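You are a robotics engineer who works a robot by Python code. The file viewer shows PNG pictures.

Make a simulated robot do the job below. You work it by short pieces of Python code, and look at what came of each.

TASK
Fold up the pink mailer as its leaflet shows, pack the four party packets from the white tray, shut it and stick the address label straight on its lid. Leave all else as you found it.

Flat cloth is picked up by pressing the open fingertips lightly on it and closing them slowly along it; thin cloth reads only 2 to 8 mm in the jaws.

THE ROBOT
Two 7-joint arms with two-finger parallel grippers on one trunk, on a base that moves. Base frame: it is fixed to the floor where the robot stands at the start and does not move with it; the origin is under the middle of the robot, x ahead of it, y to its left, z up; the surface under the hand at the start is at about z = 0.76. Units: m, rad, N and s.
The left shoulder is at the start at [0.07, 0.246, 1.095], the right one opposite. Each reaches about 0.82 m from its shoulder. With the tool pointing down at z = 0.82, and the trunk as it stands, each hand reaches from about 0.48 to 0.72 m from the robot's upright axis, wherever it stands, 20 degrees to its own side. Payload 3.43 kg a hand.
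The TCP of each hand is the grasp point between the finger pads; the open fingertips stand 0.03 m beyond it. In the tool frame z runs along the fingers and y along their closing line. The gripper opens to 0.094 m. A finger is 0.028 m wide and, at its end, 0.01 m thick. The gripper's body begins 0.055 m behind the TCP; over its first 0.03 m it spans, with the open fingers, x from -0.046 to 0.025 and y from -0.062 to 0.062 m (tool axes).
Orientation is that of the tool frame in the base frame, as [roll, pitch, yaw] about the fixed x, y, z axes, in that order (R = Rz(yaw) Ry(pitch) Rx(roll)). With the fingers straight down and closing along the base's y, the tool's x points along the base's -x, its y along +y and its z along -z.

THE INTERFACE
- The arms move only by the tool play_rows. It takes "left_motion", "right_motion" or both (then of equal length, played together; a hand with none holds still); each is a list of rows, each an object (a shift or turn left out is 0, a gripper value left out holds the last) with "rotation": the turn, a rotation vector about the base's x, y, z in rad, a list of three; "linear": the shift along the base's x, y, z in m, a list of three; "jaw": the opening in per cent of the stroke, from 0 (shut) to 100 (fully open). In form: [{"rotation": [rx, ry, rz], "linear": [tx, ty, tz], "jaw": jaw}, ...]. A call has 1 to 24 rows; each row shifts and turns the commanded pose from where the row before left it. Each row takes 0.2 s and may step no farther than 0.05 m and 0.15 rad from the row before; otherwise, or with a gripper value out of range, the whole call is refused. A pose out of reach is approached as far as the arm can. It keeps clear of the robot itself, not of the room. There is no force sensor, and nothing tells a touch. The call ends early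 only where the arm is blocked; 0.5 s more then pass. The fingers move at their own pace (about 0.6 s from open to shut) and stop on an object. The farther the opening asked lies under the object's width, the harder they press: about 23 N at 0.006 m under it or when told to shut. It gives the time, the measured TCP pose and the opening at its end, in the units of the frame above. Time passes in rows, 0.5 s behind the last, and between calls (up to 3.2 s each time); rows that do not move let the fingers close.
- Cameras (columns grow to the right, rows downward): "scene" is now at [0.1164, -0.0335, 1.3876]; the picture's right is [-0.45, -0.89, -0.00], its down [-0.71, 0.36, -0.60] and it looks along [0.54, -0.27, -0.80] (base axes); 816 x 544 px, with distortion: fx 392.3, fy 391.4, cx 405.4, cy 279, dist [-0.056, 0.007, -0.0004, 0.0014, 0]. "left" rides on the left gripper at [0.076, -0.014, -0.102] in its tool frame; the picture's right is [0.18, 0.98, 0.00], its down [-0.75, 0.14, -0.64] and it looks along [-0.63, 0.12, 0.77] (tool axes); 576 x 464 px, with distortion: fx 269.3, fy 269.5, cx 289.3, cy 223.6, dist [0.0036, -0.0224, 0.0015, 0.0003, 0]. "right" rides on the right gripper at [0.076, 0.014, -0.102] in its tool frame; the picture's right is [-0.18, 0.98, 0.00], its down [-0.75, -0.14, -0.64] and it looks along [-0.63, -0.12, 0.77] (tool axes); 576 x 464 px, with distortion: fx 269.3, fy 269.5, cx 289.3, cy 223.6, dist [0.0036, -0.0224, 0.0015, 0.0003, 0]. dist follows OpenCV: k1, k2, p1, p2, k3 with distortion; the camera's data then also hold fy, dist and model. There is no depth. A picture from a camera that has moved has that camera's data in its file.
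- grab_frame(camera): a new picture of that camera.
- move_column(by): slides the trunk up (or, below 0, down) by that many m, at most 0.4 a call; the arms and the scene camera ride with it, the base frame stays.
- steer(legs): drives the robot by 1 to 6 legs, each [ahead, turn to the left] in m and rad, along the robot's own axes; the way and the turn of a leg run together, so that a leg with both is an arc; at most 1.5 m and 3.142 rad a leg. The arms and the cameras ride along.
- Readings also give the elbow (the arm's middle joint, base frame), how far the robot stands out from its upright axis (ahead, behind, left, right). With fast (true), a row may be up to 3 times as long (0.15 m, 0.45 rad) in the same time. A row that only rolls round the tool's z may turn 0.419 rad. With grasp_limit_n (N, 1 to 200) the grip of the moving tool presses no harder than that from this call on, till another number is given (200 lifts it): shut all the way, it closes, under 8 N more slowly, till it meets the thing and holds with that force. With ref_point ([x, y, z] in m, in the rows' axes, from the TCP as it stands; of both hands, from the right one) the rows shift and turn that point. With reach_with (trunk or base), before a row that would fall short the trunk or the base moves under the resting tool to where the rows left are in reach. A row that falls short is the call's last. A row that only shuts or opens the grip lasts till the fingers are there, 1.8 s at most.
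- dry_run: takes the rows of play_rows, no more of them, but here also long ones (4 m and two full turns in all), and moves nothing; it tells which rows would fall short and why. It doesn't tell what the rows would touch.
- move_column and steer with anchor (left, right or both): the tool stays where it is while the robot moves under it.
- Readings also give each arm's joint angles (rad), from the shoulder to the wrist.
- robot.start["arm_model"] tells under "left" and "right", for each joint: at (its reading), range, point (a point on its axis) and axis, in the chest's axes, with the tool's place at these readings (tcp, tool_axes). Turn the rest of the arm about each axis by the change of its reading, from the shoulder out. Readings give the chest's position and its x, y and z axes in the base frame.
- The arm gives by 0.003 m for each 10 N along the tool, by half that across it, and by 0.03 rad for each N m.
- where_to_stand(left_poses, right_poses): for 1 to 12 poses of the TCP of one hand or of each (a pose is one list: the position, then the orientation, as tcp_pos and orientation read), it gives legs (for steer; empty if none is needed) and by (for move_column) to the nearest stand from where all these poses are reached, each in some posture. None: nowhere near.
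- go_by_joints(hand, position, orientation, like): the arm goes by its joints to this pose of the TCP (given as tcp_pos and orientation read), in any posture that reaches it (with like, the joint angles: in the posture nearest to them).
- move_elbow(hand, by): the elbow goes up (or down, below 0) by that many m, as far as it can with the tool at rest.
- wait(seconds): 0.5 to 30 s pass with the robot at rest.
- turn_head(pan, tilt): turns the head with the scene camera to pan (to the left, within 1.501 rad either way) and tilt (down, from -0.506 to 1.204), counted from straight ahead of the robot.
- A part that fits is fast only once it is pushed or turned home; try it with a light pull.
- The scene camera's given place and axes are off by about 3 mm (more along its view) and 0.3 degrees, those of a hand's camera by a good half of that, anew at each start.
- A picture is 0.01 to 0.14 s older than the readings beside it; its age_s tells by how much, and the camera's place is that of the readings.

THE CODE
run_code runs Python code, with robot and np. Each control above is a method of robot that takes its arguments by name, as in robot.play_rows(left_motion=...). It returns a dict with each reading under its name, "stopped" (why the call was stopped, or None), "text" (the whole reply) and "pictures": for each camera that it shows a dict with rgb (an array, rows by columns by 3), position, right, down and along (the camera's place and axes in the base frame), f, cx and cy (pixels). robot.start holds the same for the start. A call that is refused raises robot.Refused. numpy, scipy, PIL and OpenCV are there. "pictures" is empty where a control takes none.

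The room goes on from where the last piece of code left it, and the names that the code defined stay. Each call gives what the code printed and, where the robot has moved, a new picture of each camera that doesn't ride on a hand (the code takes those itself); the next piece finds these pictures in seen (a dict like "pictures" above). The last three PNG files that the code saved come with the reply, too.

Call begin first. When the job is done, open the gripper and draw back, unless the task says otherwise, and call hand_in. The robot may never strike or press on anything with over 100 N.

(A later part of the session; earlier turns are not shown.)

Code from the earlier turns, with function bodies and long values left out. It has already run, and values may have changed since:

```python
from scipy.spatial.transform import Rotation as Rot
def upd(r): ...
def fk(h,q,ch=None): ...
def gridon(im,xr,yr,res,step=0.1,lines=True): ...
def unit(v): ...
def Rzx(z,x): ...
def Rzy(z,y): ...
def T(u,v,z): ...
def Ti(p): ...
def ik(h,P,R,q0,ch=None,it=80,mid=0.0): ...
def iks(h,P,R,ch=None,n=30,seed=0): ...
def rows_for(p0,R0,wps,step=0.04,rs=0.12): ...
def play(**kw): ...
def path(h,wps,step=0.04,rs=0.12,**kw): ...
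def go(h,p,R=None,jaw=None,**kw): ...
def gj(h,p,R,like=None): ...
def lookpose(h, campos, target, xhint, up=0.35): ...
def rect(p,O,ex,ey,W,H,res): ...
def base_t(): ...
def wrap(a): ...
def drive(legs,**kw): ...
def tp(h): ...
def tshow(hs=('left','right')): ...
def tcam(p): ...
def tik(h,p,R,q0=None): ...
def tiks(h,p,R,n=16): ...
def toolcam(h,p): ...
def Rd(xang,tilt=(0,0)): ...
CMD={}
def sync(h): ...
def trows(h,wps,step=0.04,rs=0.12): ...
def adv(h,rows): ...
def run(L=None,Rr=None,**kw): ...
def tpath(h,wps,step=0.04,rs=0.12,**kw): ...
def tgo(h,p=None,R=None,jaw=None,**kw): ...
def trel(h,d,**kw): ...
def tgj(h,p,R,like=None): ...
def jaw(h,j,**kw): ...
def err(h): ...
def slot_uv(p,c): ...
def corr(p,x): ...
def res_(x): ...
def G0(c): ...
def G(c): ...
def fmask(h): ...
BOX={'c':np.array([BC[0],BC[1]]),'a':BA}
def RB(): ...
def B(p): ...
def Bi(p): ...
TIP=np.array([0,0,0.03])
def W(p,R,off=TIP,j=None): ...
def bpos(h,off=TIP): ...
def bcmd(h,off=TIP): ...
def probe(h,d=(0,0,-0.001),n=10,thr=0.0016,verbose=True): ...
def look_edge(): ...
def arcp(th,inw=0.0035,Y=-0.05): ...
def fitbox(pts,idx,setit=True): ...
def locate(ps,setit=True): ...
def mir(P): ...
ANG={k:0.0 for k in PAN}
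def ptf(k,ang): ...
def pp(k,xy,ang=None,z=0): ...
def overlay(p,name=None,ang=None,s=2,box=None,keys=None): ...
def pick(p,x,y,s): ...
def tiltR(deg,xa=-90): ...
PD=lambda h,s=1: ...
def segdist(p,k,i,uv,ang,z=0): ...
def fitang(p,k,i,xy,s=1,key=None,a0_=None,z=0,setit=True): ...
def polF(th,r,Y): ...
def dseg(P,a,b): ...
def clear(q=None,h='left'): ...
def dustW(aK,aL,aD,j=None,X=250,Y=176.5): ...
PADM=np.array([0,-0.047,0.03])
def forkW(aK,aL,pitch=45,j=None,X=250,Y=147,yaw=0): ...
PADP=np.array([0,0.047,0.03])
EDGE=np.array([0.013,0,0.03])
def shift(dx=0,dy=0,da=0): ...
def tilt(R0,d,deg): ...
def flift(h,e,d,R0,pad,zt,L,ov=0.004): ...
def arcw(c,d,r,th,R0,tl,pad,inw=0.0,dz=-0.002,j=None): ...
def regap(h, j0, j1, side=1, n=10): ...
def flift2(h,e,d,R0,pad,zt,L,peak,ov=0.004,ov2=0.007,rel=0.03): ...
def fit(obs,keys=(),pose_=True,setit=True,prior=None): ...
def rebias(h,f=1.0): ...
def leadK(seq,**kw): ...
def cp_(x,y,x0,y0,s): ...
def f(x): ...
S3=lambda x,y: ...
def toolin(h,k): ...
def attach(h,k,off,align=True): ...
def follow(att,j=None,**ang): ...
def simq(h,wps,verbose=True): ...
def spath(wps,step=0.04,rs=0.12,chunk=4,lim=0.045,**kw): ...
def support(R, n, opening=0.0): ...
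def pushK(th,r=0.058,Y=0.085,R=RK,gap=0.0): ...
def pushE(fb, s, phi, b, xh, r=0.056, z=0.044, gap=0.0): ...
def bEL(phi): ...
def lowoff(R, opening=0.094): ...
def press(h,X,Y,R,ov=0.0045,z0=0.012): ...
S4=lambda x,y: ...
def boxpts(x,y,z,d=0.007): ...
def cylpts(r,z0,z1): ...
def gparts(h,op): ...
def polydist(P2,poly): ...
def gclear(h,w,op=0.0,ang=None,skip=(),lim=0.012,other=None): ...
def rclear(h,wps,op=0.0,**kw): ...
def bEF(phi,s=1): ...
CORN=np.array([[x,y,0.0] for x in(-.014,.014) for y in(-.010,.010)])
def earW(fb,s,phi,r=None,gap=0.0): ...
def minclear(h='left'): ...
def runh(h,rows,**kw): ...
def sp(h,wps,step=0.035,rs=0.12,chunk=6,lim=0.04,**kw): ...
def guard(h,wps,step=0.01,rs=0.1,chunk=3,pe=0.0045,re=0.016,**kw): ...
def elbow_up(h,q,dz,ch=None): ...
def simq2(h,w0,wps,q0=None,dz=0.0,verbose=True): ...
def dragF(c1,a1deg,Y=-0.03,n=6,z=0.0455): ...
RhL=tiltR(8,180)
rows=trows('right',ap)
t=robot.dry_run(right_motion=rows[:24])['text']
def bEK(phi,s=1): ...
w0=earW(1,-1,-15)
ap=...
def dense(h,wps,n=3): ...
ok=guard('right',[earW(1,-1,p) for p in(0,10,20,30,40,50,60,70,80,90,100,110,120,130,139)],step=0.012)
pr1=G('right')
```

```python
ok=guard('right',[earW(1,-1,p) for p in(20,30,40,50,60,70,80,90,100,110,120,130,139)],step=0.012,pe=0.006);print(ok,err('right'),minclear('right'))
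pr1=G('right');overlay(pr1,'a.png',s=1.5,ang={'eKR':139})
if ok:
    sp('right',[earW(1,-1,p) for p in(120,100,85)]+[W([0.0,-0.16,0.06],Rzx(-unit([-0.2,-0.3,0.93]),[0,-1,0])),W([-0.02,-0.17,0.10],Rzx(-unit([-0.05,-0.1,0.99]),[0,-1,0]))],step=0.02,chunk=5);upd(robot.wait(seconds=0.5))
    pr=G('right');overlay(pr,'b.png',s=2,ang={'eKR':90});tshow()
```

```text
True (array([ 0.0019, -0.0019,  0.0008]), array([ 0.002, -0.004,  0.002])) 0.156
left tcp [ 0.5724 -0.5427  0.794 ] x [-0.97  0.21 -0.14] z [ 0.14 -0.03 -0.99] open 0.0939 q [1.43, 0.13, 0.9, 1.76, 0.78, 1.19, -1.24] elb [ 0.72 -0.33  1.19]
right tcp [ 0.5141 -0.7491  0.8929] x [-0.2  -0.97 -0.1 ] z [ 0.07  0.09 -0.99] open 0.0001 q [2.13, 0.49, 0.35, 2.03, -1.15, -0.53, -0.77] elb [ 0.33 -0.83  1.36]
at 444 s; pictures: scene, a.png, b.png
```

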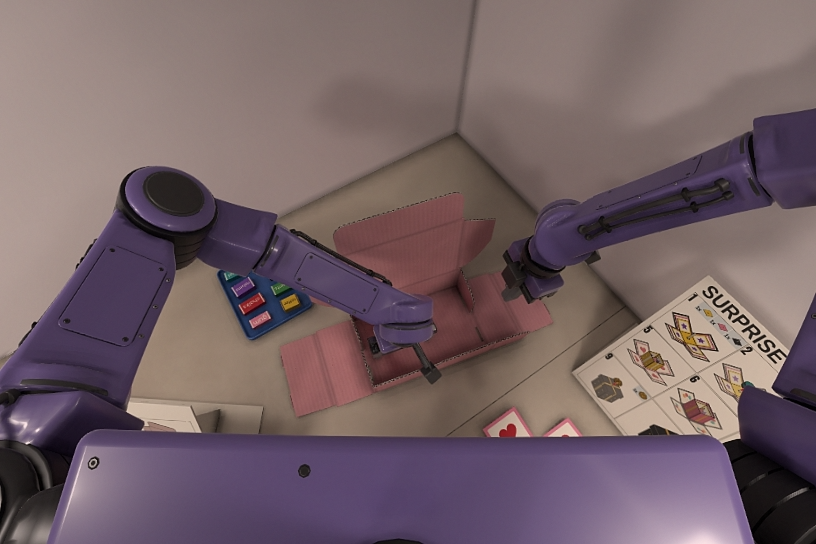

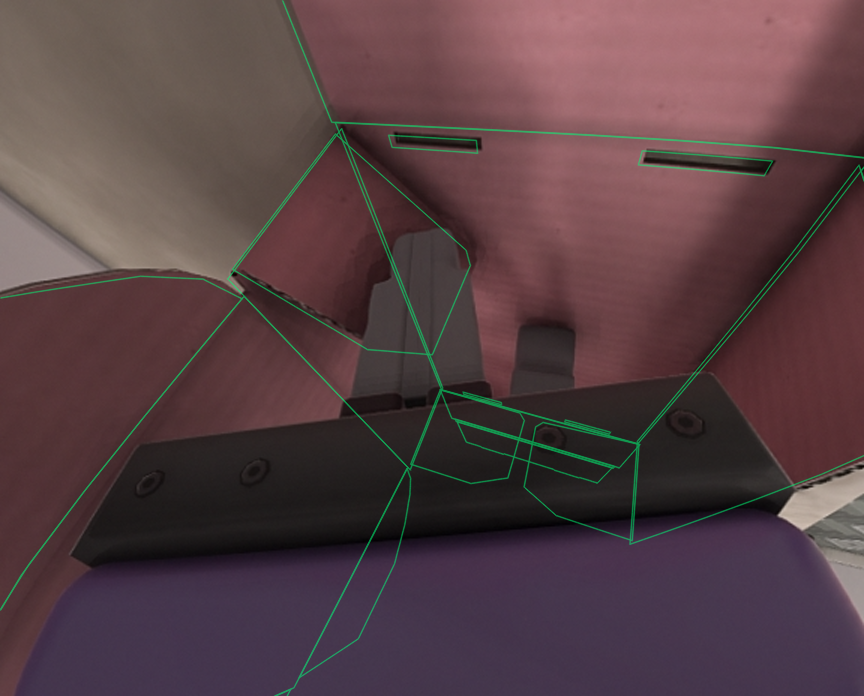

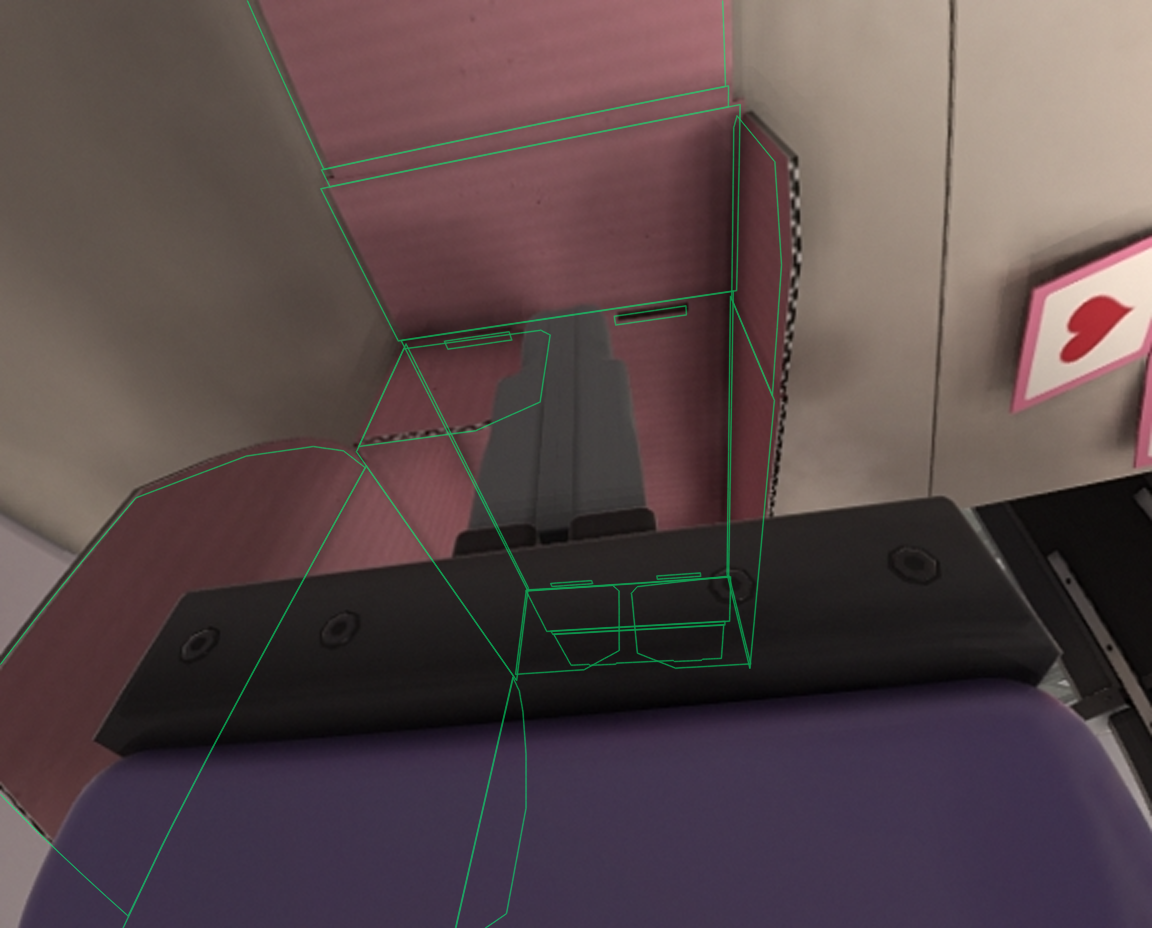

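```python
ANG['eKR']=89;shift(-0.0015)
def earW(fb,s,phi,r=None,gap=0.0,xh=None):
    b=bEK(phi,s) if fb==1 else bEF(phi,s);R=Rzx(-unit(b),xh or [0,s,0]);r=r or (0.058 if phi<60 else max(0.052,0.058-(phi-60)*0.0002))
    t=np.radians(phi);d=np.array([-fb*np.sin(t),s*np.cos(t),0]);n=np.array([-fb*np.cos(t),-s*np.sin(t),0])
    C=R.apply(CORN);zl=np.interp(phi,[0,30,70,110],[0.007,0.009,0.014,0.026])
    return W(np.array([fb*0.0795,s*0.120,zl-C[:,2].min()])+r*d-n*(0.001+gap+(C@n).max()),R)
XH=[0.75,-0.66,0]
def bEF(phi,s=1):
    P=np.array([-15,50,100,145]);Bx=[-0.1,-0.1,-0.12,-0.2];By=[0.0,0.08,0.15,0.2]
    x=np.interp(phi,P,Bx);y=np.interp(phi,P,By);return np.array([x,s*y,np.sqrt(1-x*x-y*y)])
Rq=Rzx(-unit(bEF(-15,-1)),XH)
ap=[W([-0.06,-0.165,0.095],Rq),W([-0.115,-0.168,0.088],Rq),W([-0.115,-0.17,0.03],Rq),earW(-1,-1,-15,xh=XH)]
rclear('right',dense('right',ap,2),skip=('table',));simq('right',ap+[earW(-1,-1,p,xh=XH) for p in(20,60,100,139)])
for p in(0,30,60,75,90,105,120,139):
    w=earW(-1,-1,p,xh=XH);print(p,gclear('right',w,0,{'eFR':p},skip=('table','base','sR','pR','iR','eFR'),other=(CMD['left'],0.094)))
```

```text
[-0.04  -0.168  0.097] {}
[-0.06  -0.165  0.095] {}
[-0.088 -0.166  0.092] {}
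[-0.115 -0.168  0.088] {}
[-0.115 -0.169  0.059] {}
[-0.115 -0.17   0.03 ] {}
[-0.113 -0.171  0.019] {}
[-0.112 -0.171  0.009] {}
[ 0.472 -0.731  0.888] [ 2.17  0.44  0.28  2.22 -1.72 -0.51 -1.02] e 0.0 clr 0.13 wrist [0.45, -0.73, 1.08] elb [0.33, -0.82, 1.37]
[ 0.418 -0.723  0.881] [ 2.17  0.58  0.21  2.37 -2.01 -0.6  -0.82] e 0.0 clr 0.103 wrist [0.4, -0.72, 1.07] elb [0.3, -0.85, 1.36]
[ 0.418 -0.724  0.823] [ 1.91  0.62  0.28  2.22 -2.17 -0.64 -0.73] e 0.0 clr 0.076 wrist [0.4, -0.72, 1.01] elb [0.31, -0.86, 1.3]
[ 0.42  -0.726  0.801] [ 1.83  0.61  0.31  2.15 -2.21 -0.64 -0.72] e 0.0 clr 0.067 wrist [0.4, -0.72, 0.99] elb [0.32, -0.86, 1.28]
[ 0.454 -0.744  0.802] [ 1.87  0.51  0.28  2.04 -2.06 -0.45 -0.89] e 0.0 clr 0.077 wrist [0.43, -0.75, 0.99] elb [0.34, -0.85, 1.3]
[ 0.496 -0.735  0.807] [ 1.89  0.34  0.27  1.95 -1.85 -0.28 -1.03] e 0.0001 clr 0.115 wrist [0.47, -0.75, 0.99] elb [0.38, -0.82, 1.31]
[ 0.513 -0.707  0.817] [ 1.9   0.31  0.32  1.96 -1.82 -0.26 -1.03] e 0.0 clr 0.142 wrist [0.48, -0.73, 1.0] elb [0.38, -0.82, 1.31]
[ 0.51  -0.669  0.82 ] [ 1.79  0.49  0.49  2.05 -2.13 -0.46 -0.77] e 0.0001 clr 0.158 wrist [0.47, -0.7, 1.0] elb [0.35, -0.85, 1.28]
0 {}
30 {}
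60 {}
75 {}
90 {}
105 {}
120 {}
139 {'other': 23}
at 444 s; pictures: none, as the robot has not moved
```

```python
sp('right',ap,step=0.03,chunk=5);rebias('right',0.7)
ok=guard('right',[earW(-1,-1,p,xh=XH) for p in(0,10,20,30,40,50,60,70,80,90,100,110,120,130,139)],step=0.012,pe=0.006);print(ok,err('right'),minclear('right'))
pr1=G('right');overlay(pr1,'a.png',s=1.5,ang={'eFR':139})
if ok:
    sp('right',[earW(-1,-1,p,xh=XH) for p in(120,100,85)]+[W([-0.02,-0.16,0.06],Rzx(-unit([-0.1,-0.15,0.98]),XH)),W([-0.01,-0.18,0.11],Rd(-90))],step=0.02,chunk=5);upd(robot.wait(seconds=0.5))
    pr=G('right');overlay(pr,'b.png',s=2,ang={'eFR':90});tshow()
```

```text
True (array([ 0.0012, -0.0014, -0.0004]), array([-0.003,  0.   , -0.001])) 0.159
left tcp [ 0.5724 -0.5427  0.794 ] x [-0.97  0.21 -0.14] z [ 0.14 -0.03 -0.99] open 0.0939 q [1.43, 0.13, 0.9, 1.76, 0.78, 1.19, -1.24] elb [ 0.72 -0.33  1.19]
right tcp [ 0.5215 -0.7567  0.9024] x [-0.21 -0.98 -0.  ] z [ 0.  0. -1.] open 0.0001 q [2.21, 0.22, 0.25, 1.99, -0.83, -0.46, -0.94] elb [ 0.37 -0.78  1.39]
at 460 s; pictures: scene, a.png, b.png
```

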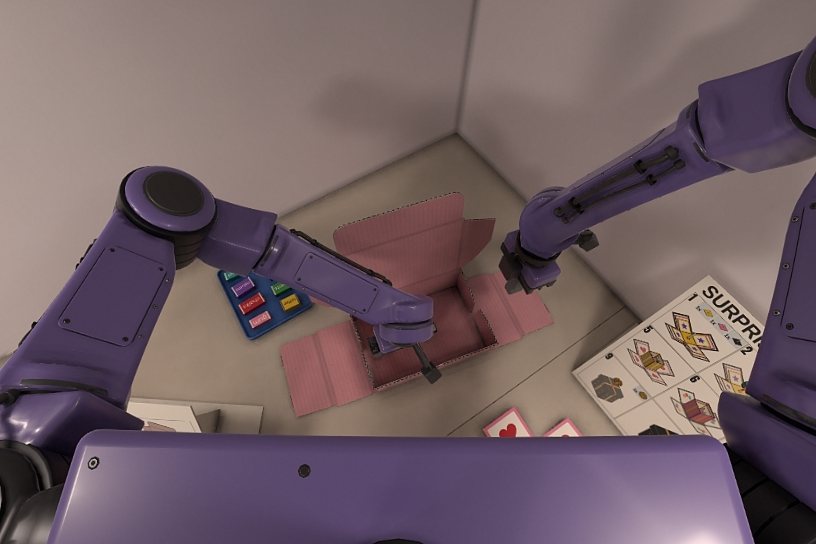

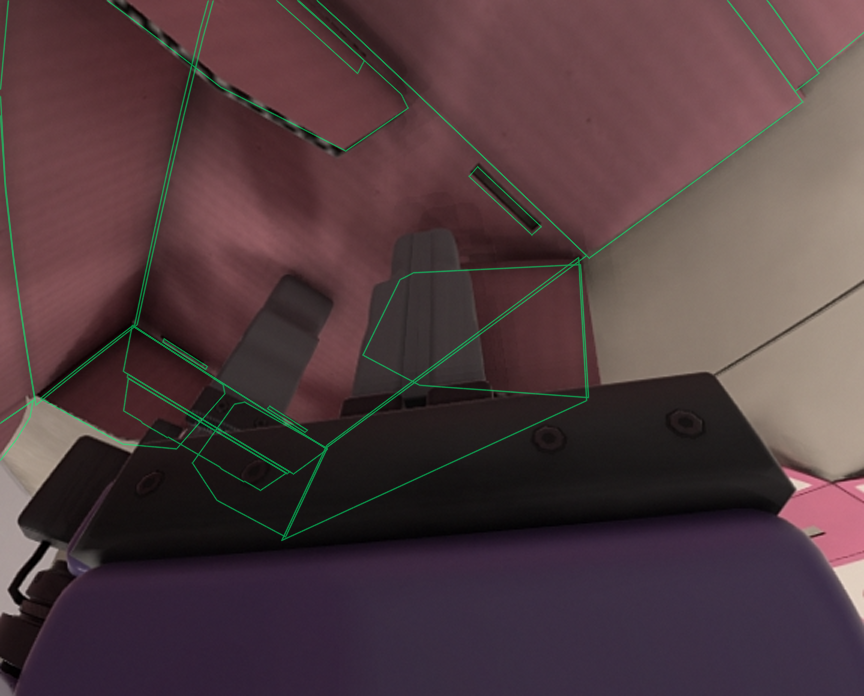

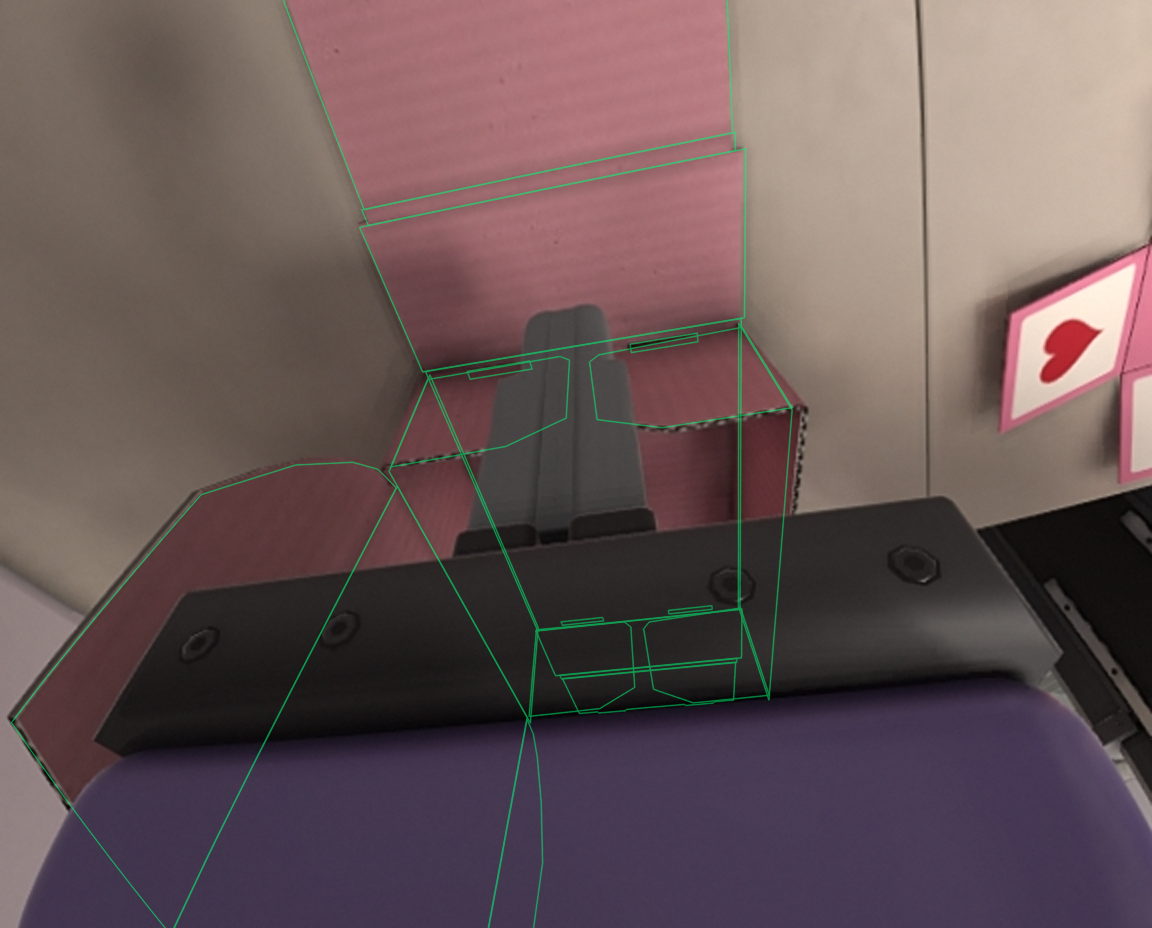

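```python
ANG.update(eFR=90,F=83)
Rn=Rzx(-unit([-0.15,0,1]),XH)
def pushF(X,Y=-0.085,z=0.05):
    C=Rn.apply(CORN);return W([X-C[:,0].max(),Y,z],Rn)
ap=[W([-0.115,-0.11,0.10],Rn),pushF(-0.098,z=0.052)]
for w in dense('right',ap,2)+[pushF(-0.077)]: print(gclear('right',w,0,other=(CMD['left'],0.094)))
sp('right',ap,step=0.03);rebias('right',0.7)
ok=guard('right',[pushF(-0.088),pushF(-0.0765)],step=0.003,pe=0.006);print(err('right'))
sp('right',[pushF(-0.10),W([-0.11,-0.11,0.10],Rn),W([-0.01,-0.20,0.11],Rd(-90))],step=0.03)
upd(robot.wait(seconds=0.5));pr=G('right');overlay(pr,'b.png',s=2,ang={'F':89})
```

```text
{}
{}
{}
{'f-:F': 11, 'other': 28}
{'f+:F': 0, 'f-:F': 0, 'other': 26}
(array([-0.    , -0.0005,  0.    ]), array([ 0.003,  0.002, -0.001]))
at 470 s; pictures: scene, b.png
```

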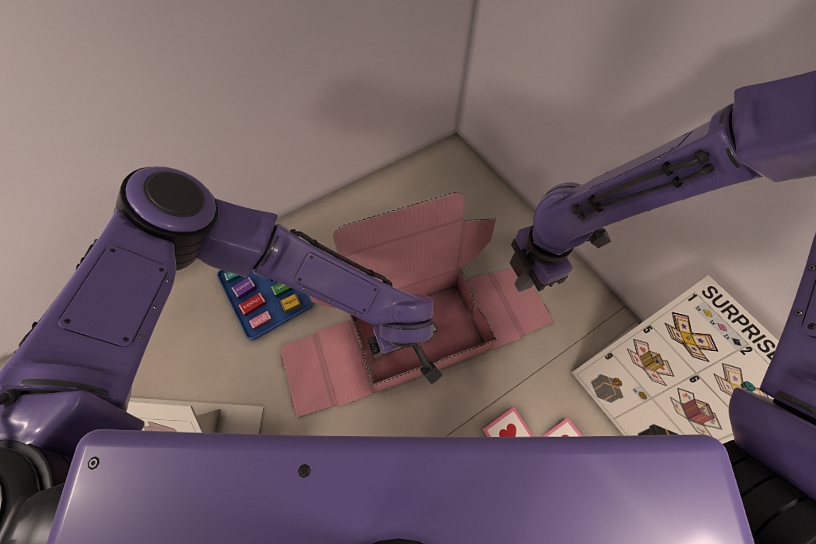

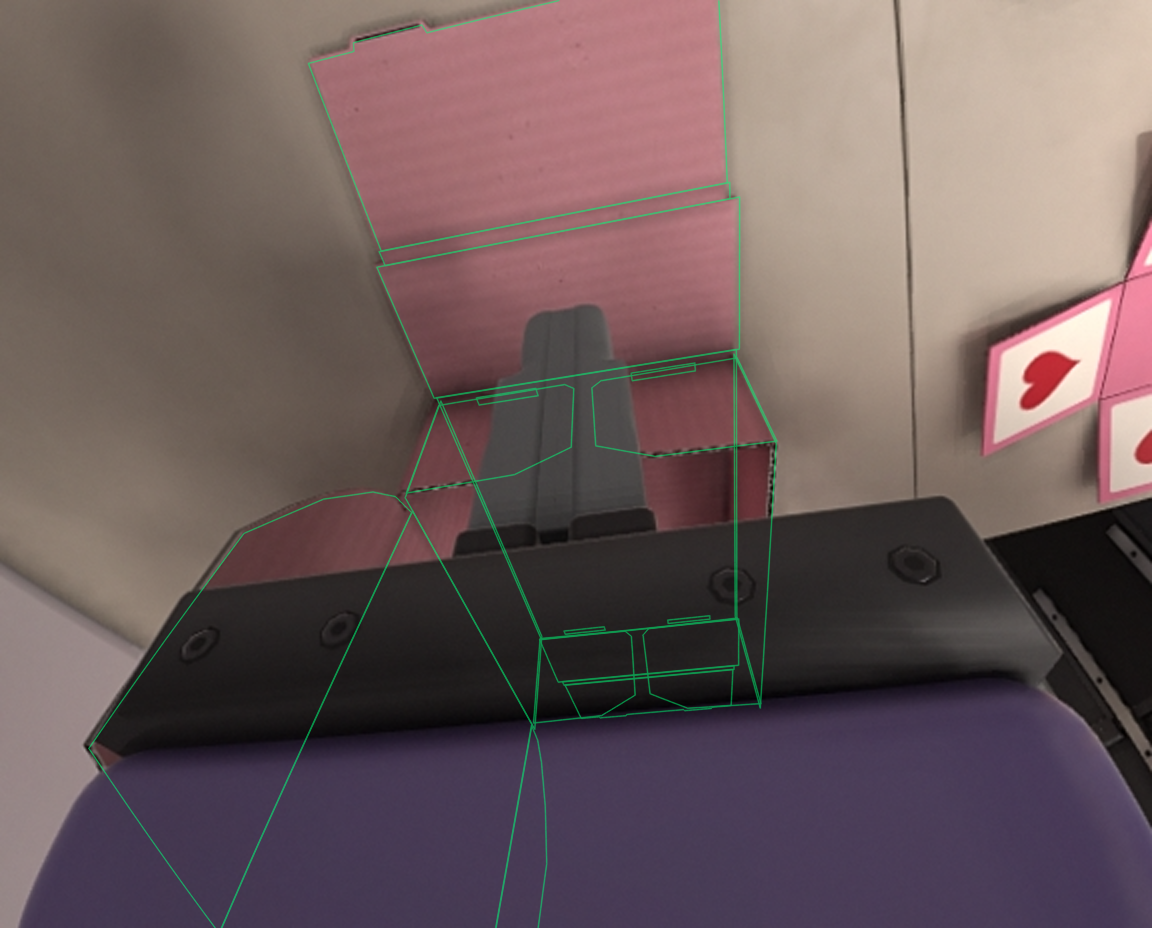

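```python
import inspect
ANG['F']=89.5
print(BOX,ANG)
print(TIP,PADP,PADM,EDGE)
print(CORN)
```

```text
{'c': array([ 0.5684, -0.5827]), 'a': np.float64(-0.20943951023931956)} {'base': 0.0, 'F': 89.5, 'K': 89, 'lid': -6, 'tuck': 0.0, 'eKL': 90, 'eFL': 90, 'sL': 0.0, 'pL': 0.0, 'iL': 0.0, 'dL': np.float64(6.707648131127585), 'eKR': 89, 'eFR': 90, 'sR': 0.0, 'pR': 0.0, 'iR': 0.0, 'dR': 0.0}
[0.   0.   0.03] [0.    0.047 0.03 ] [ 0.    -0.047  0.03 ] [0.013 0.    0.03 ]
[[-0.014 -0.01   0.   ]
 [-0.014  0.01   0.   ]
 [ 0.014 -0.01   0.   ]
 [ 0.014  0.01   0.   ]]
at 470 s; pictures: none, as the robot has not moved
```

```python
tshow()
ps={c:G(c) for c in ['scene','left','right']}
overlay(ps['scene'],'s.png'); overlay(ps['left'],'l.png'); overlay(ps['right'],'r.png')
```

```text
left tcp [ 0.5725 -0.5428  0.794 ] x [-0.97  0.21 -0.14] z [ 0.14 -0.03 -0.99] open 0.0935 q [1.43, 0.13, 0.9, 1.76, 0.78, 1.19, -1.24] elb [ 0.72 -0.33  1.19]
right tcp [ 0.5154 -0.7761  0.9052] x [-0.21 -0.98 -0.  ] z [ 0.  0. -1.] open 0.0001 q [2.2, 0.33, 0.26, 1.98, -0.92, -0.54, -0.91] elb [ 0.35 -0.81  1.39]
at 470 s; pictures: s.png, l.png, r.png
```

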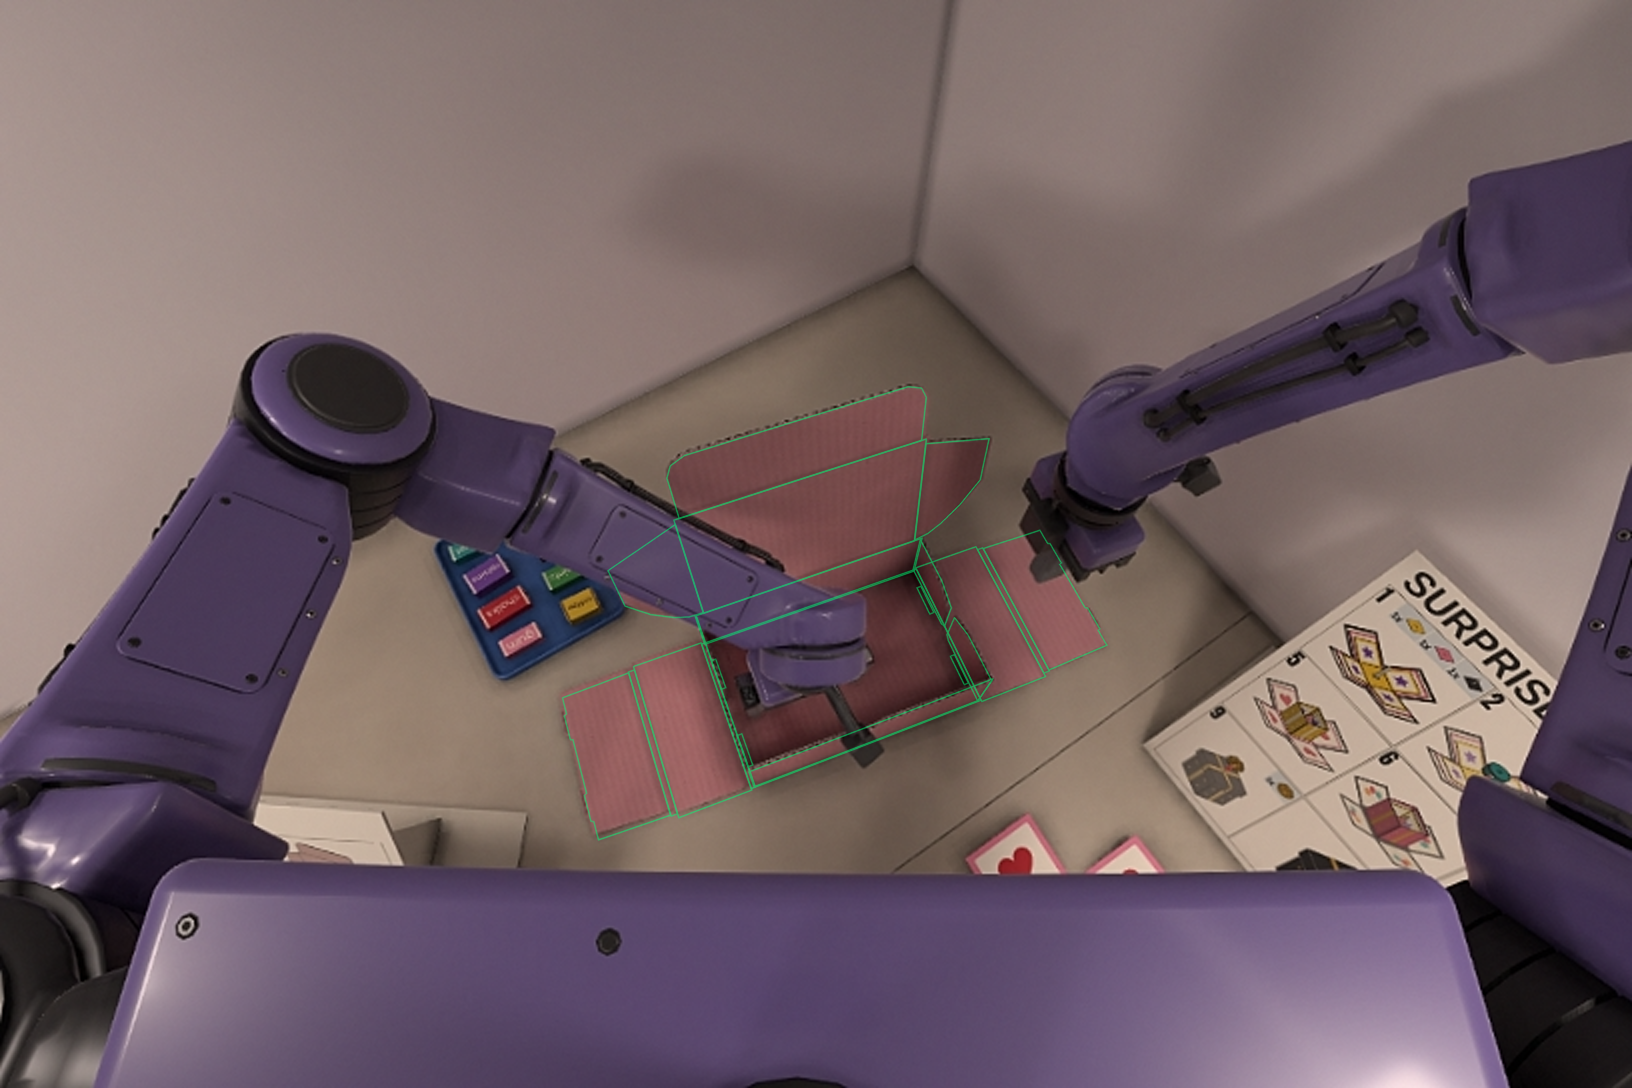

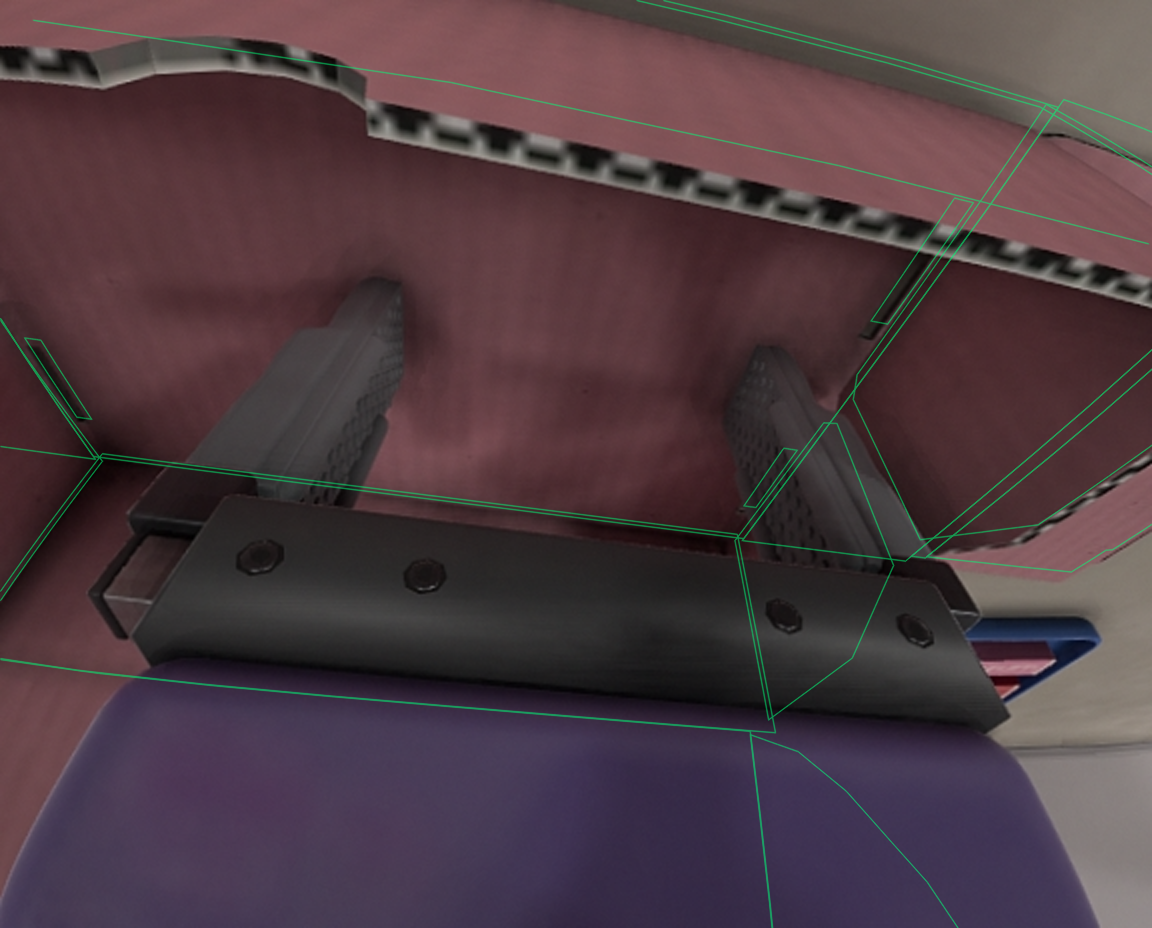

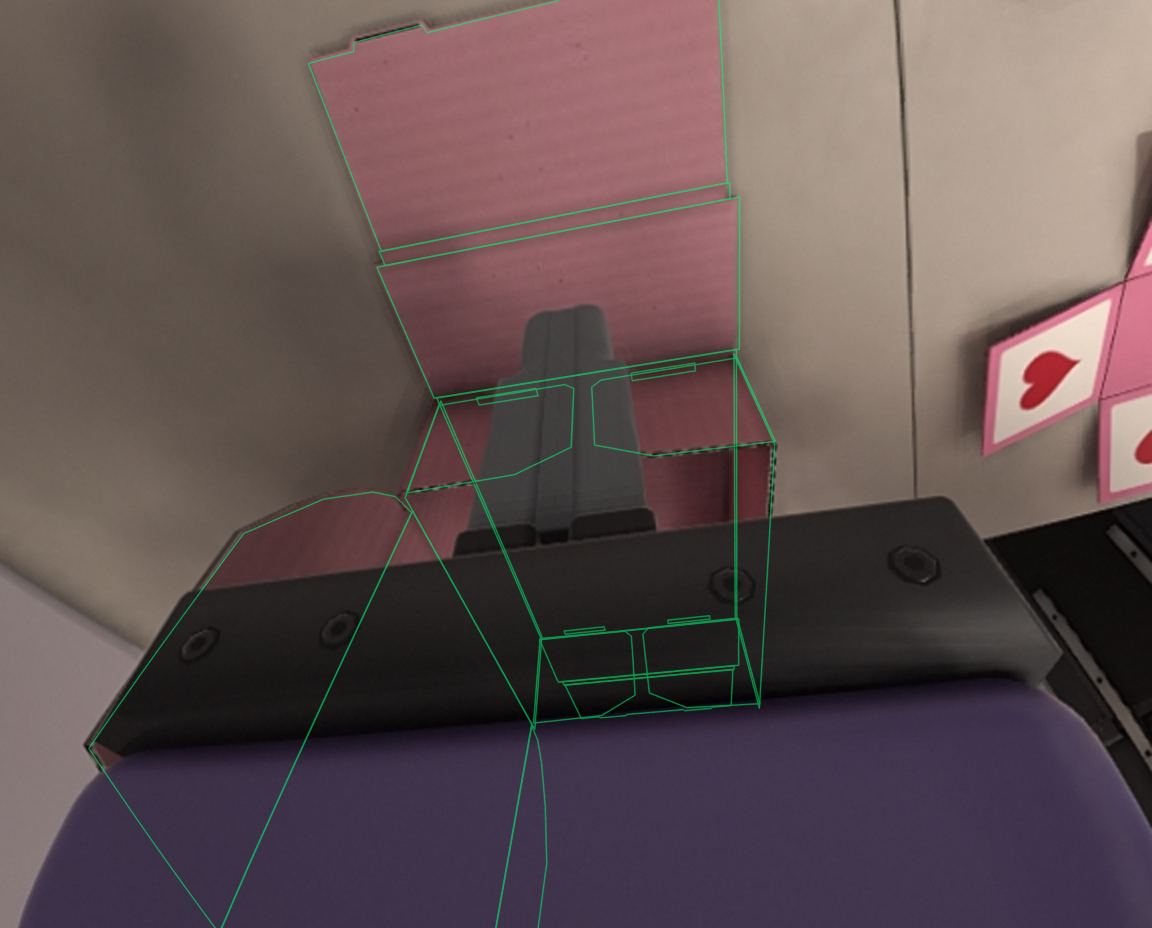

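```python
def chain(w,p,i,r=70.5,face=0.0):
    # point on the inner flap (r mm from its crease), s outward from wall crease, z from card top; face>0: towards the outer (under) face
    w,p,i=np.radians([w,p,i]);a=w+p+i
    s=73.5*np.cos(w)+6.5*np.cos(w+p)+r*np.cos(a)+face*np.sin(a);z=-1+73.5*np.sin(w)+6.5*np.sin(w+p)+r*np.sin(a)-face*np.cos(a)
    return s/1000,z/1000
def SP(sd,s,z,X=0.0): return np.array([X,sd*(0.123+s),z])
sd=-1;d=np.array([0,-sd,0.]);R0=Rd(180)
wps=[W([0,-0.22,0.13],R0),W(SP(sd,0.158,0.02),tilt(R0,d,1.7),PADM),W(SP(sd,0.158,-0.003),tilt(R0,d,1.7),PADM)]
for th in [10,20,30,35]:
    s,z=chain(0.6*th,th,th);wps.append(W(SP(sd,s,z),tilt(R0,d,1.7),PADM))
for w,g in [(45,70),(70,72),(90,75),(90,110)]:
    s,z=chain(w,g/2,g/2,50,1);wps.append(W(SP(sd,s,z),tilt(R0,d,15),np.array([0,-0.015,0.03])))
for g,ps_,op in [(70,30,0.069),(90,25,0.064),(120,15,0.053),(150,5,0.034),(180,0,0.0088)]:
    s,z=chain(90,g/2,g/2,50,1);wps.append(W(SP(sd,s,z),tilt(R0,d,ps_),np.array([0,op/2,0.03])))
simq('right',wps)
wl=W([-0.015,0.058,-0.004],RhL,lowoff(RhL))
for w in wps: print(Bi(w[0]).round(3),gclear('right',w,0.06,skip=('sR','pR','iR','table'),other=(wl,0.056)))
print(gclear('left',wl,0.056,skip=('base','table')))
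```

```text
[ 0.523 -0.798  0.923] [ 2.28  0.1   0.09  1.94 -0.28 -0.43  0.08] e 0.0001 clr 0.146 wrist [0.52, -0.8, 1.11] elb [0.38, -0.75, 1.41]
[ 0.52  -0.813  0.814] [ 1.92  0.14  0.09  1.7  -0.34 -0.3   0.01] e 0.0 clr 0.106 wrist [0.52, -0.82, 1.0] elb [0.41, -0.78, 1.32]
[ 0.52  -0.813  0.791] [ 1.85  0.13  0.09  1.64 -0.34 -0.28  0.  ] e 0.0 clr 0.1 wrist [0.52, -0.82, 0.98] elb [0.42, -0.79, 1.3]
[ 0.523 -0.798  0.833] [ 1.99  0.1   0.09  1.76 -0.32 -0.3   0.04] e 0.0 clr 0.124 wrist [0.52, -0.8, 1.02] elb [0.41, -0.77, 1.34]
[ 0.527 -0.776  0.867] [ 2.11  0.06  0.11  1.86 -0.29 -0.32  0.08] e 0.0 clr 0.146 wrist [0.53, -0.78, 1.06] elb [0.41, -0.76, 1.37]
[ 0.534 -0.745  0.89 ] [ 2.19 -0.01  0.16  1.94 -0.26 -0.32  0.14] e 0.0 clr 0.171 wrist [0.53, -0.75, 1.08] elb [0.41, -0.73, 1.39]
[ 0.538 -0.727  0.895] [ 2.21 -0.05  0.18  1.96 -0.24 -0.32  0.17] e 0.0 clr 0.184 wrist [0.54, -0.73, 1.09] elb [0.42, -0.72, 1.4]
[ 0.537 -0.729  0.899] [ 2.14  0.28  0.26  1.92 -0.24 -0.45  0.02] e 0.0 clr 0.175 wrist [0.53, -0.78, 1.08] elb [0.37, -0.8, 1.38]
[ 0.547 -0.681  0.901] [ 2.16  0.16  0.32  1.96 -0.22 -0.38  0.09] e 0.0 clr 0.209 wrist [0.54, -0.73, 1.08] elb [0.39, -0.77, 1.38]
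[ 0.555 -0.646  0.887] [ 2.11  0.05  0.35  1.95 -0.2  -0.31  0.13] e 0.0 clr 0.231 wrist [0.54, -0.69, 1.07] elb [0.41, -0.75, 1.38]
[ 0.555 -0.645  0.856] [ 2.01  0.03  0.34  1.89 -0.22 -0.26  0.11] e 0.0 clr 0.221 wrist [0.54, -0.69, 1.04] elb [0.43, -0.75, 1.35]
[ 0.544 -0.698  0.867] [ 1.89  0.51  0.45  1.8  -0.22 -0.55 -0.12] e 0.0 clr 0.156 wrist [0.52, -0.79, 1.03] elb [0.34, -0.85, 1.31]
[ 0.546 -0.69   0.854] [ 1.91  0.39  0.4   1.81 -0.26 -0.45 -0.06] e 0.0 clr 0.176 wrist [0.53, -0.77, 1.03] elb [0.37, -0.83, 1.31]
[ 0.546 -0.687  0.836] [ 1.95  0.15  0.3   1.82 -0.29 -0.3   0.06] e 0.0 clr 0.185 wrist [0.54, -0.74, 1.02] elb [0.41, -0.78, 1.33]
[ 0.545 -0.691  0.822] [ 1.97 -0.11  0.2   1.82 -0.27 -0.21  0.18] e 0.0 clr 0.186 wrist [0.54, -0.71, 1.01] elb [0.45, -0.72, 1.33]
[ 0.543 -0.7    0.815] [ 1.97 -0.23  0.15  1.81 -0.25 -0.18  0.23] e 0.0 clr 0.181 wrist [0.54, -0.7, 1.01] elb [0.46, -0.69, 1.33]
[-0.   -0.22  0.16] {}
[ 0.    -0.235  0.051] {}
[ 0.    -0.235  0.028] {}
[ 0.    -0.22   0.071] {}
[ 0.    -0.198  0.105] {}
[ 0.    -0.166  0.127] {}
[ 0.    -0.148  0.133] {}
[ 0.    -0.149  0.136] {}
[ 0.    -0.101  0.139] {}
[-0.    -0.064  0.124] {'other': 14}
[-0.    -0.064  0.093] {'other': 14}
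[-0.    -0.118  0.105] {'f-:eKR': 8, 'f-:eFR': 9}
[ 0.    -0.11   0.092] {'f-:eKR': 2, 'f-:eFR': 4}
[ 0.    -0.107  0.074] {'f-:eKR': 6, 'f-:eFR': 7}
[-0.   -0.11  0.06] {}
[-0.    -0.12   0.052] {}
{'body:eFL': 8}
at 470 s; pictures: none, as the robot has not moved
```

```python
off=lowoff(RhL)
tpath('left',[W([-0.015,0.04,0.012],RhL,off)],step=0.01)
jaw('left',60)
press('left',-0.013,0.058,RhL,ov=0.0045)
sp('right',[W([0,-0.22,0.13],R0,j=100),W(SP(sd,0.160,0.03),tilt(R0,d,1.7),PADM)])
tshow();print(err('right'),bpos('right',PADM))
pr=G('right');overlay(pr,'r.png');pl=G('left');overlay(pl,'l.png')
```

```text
left press [ 0.0004 -0.0001  0.0057] [-0.0125  0.0579  0.0011]
left tcp [ 0.5767 -0.5253  0.7954] x [-0.97  0.21 -0.14] z [ 0.14 -0.03 -0.99] open 0.056 q [1.44, 0.18, 0.88, 1.81, 0.75, 1.19, -1.22] elb [ 0.72 -0.32  1.19]
right tcp [ 0.5195 -0.8124  0.8217] x [-0.98  0.21 -0.  ] z [ 0.01  0.03 -1.  ] open 0.0938 q [1.96, 0.14, 0.08, 1.72, -0.3, -0.3, -0.03] elb [ 0.41 -0.78  1.33]
(array([ 0.0004,  0.002 , -0.0024]), array([ 0.002, -0.004, -0.006])) [-0.0002 -0.2808  0.0275]
at 478 s; pictures: scene, r.png, l.png
```

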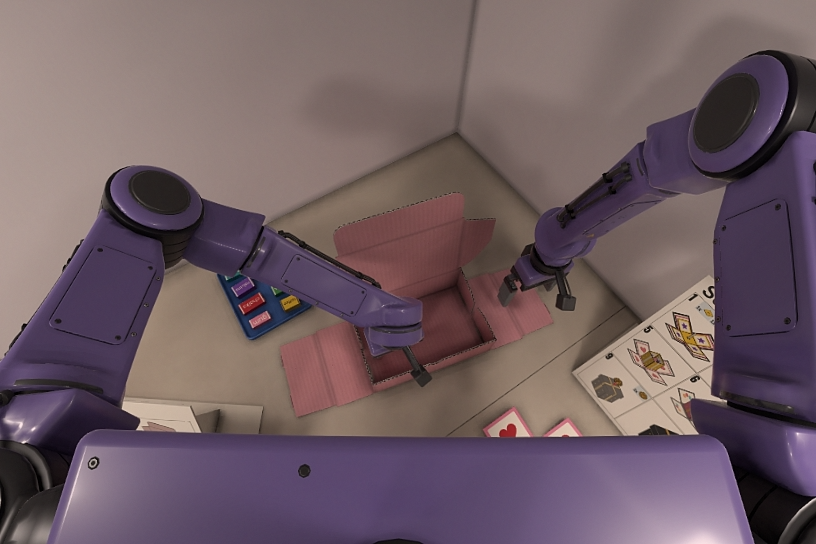

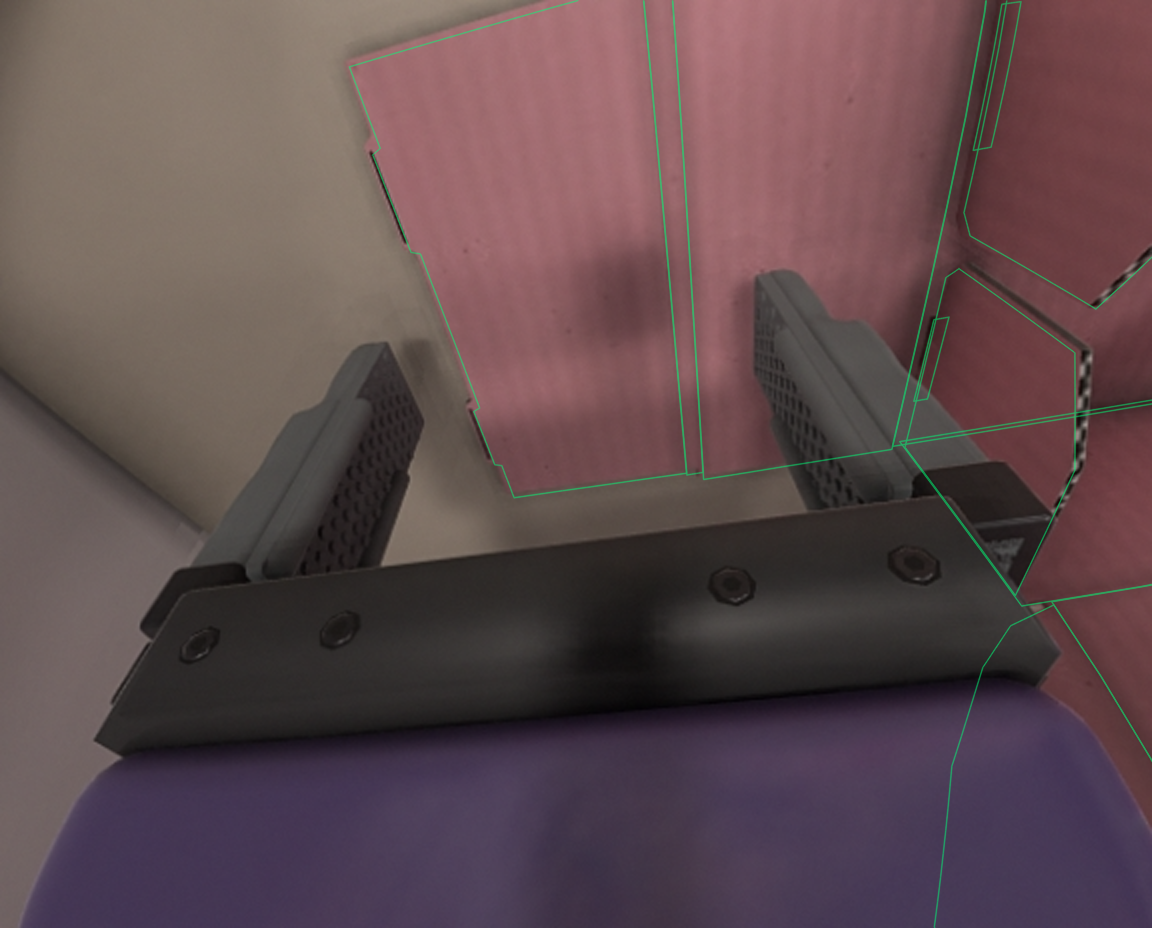

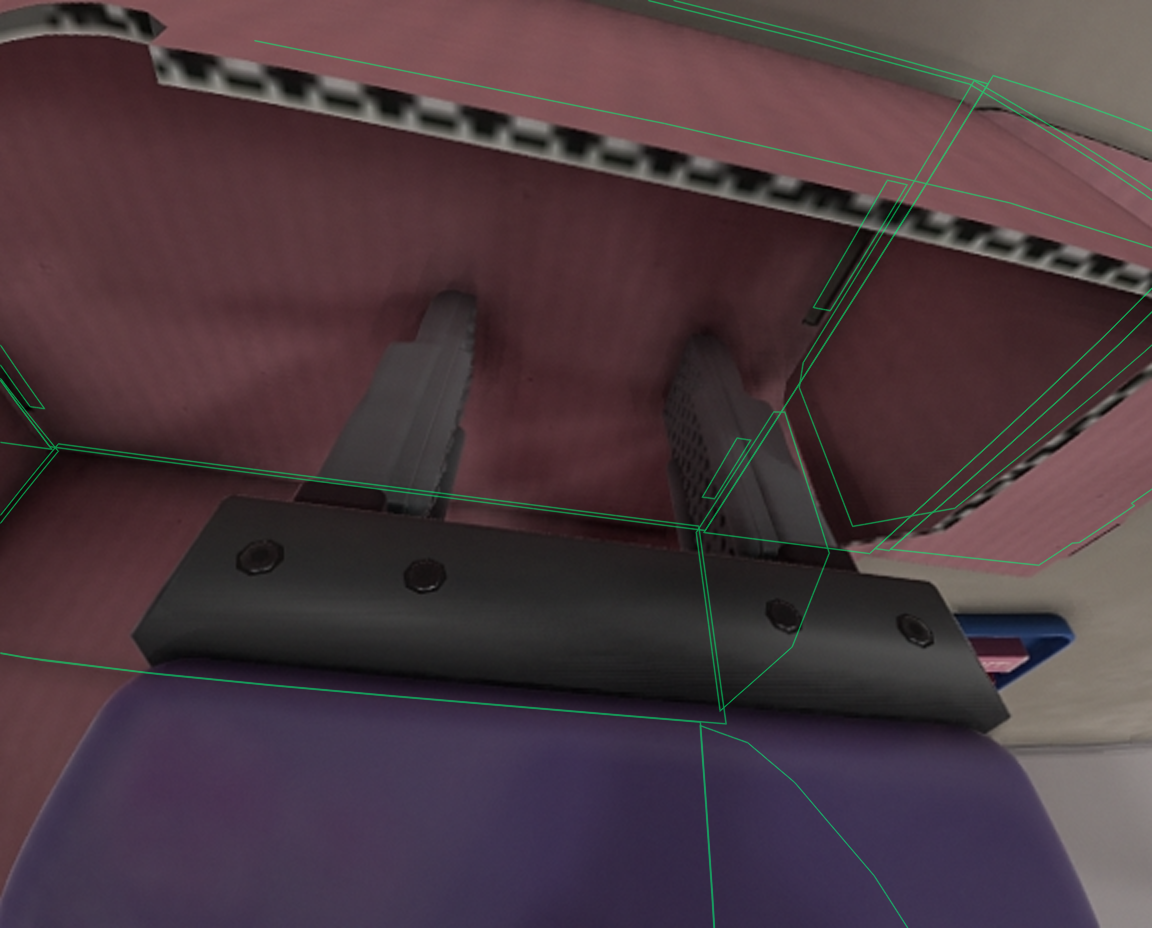

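```python
def curl_start(h,sd,zt,ov=0.0035,ths=(0.4,0.9,1.6,2.5,3.5,5,6.5,8),X=0.0):
    d=np.array([0,-sd,0.]);R=tilt(Rd(180),d,1.7);pad=PADP if sd>0 else PADM;L=0.1505
    tpath(h,[W(SP(sd,L+0.008,0.003,X),R,pad)],step=0.015)
    tpath(h,[W(SP(sd,L+0.008,zt-0.0007,X),R,pad),W(SP(sd,L+0.002,zt-0.0007,X),R,pad)],step=0.002);print('down',bpos(h,pad).round(4),err(h))
    tpath(h,[W(SP(sd,L-ov,zt-0.0005,X),R,pad)],step=0.0014);print('pushed',bpos(h,pad).round(4),err(h))
    wps=[]
    for th in ths:
        s,z=chain(0.6*th,th,th);o=ov+0.002*min(1,th/3)
        wps.append(W(SP(sd,s-o,z+0.001+zt,X),R,pad))
    tpath(h,wps,step=0.004);print('lifted',bpos(h,pad).round(4),err(h))
curl_start('right',-1,-0.0036)
pr=G('right');overlay(pr,'r.png',ang={**ANG,'sR':4.8,'pR':8,'iR':8})
```

```text
down [ 0.0009 -0.2765 -0.0044] (array([ 0.0007, -0.0011, -0.0002]), array([-0.004, -0.006, -0.005]))
pushed [ 0.0004 -0.2752 -0.0026] (array([-0.0007, -0.005 ,  0.0013]), array([-0.005, -0.005, -0.004]))
lifted [ 0.0004 -0.267   0.0303] (array([-0.0001, -0.0037,  0.0008]), array([-0.012, -0.002, -0.009]))
at 485 s; pictures: scene, r.png
```

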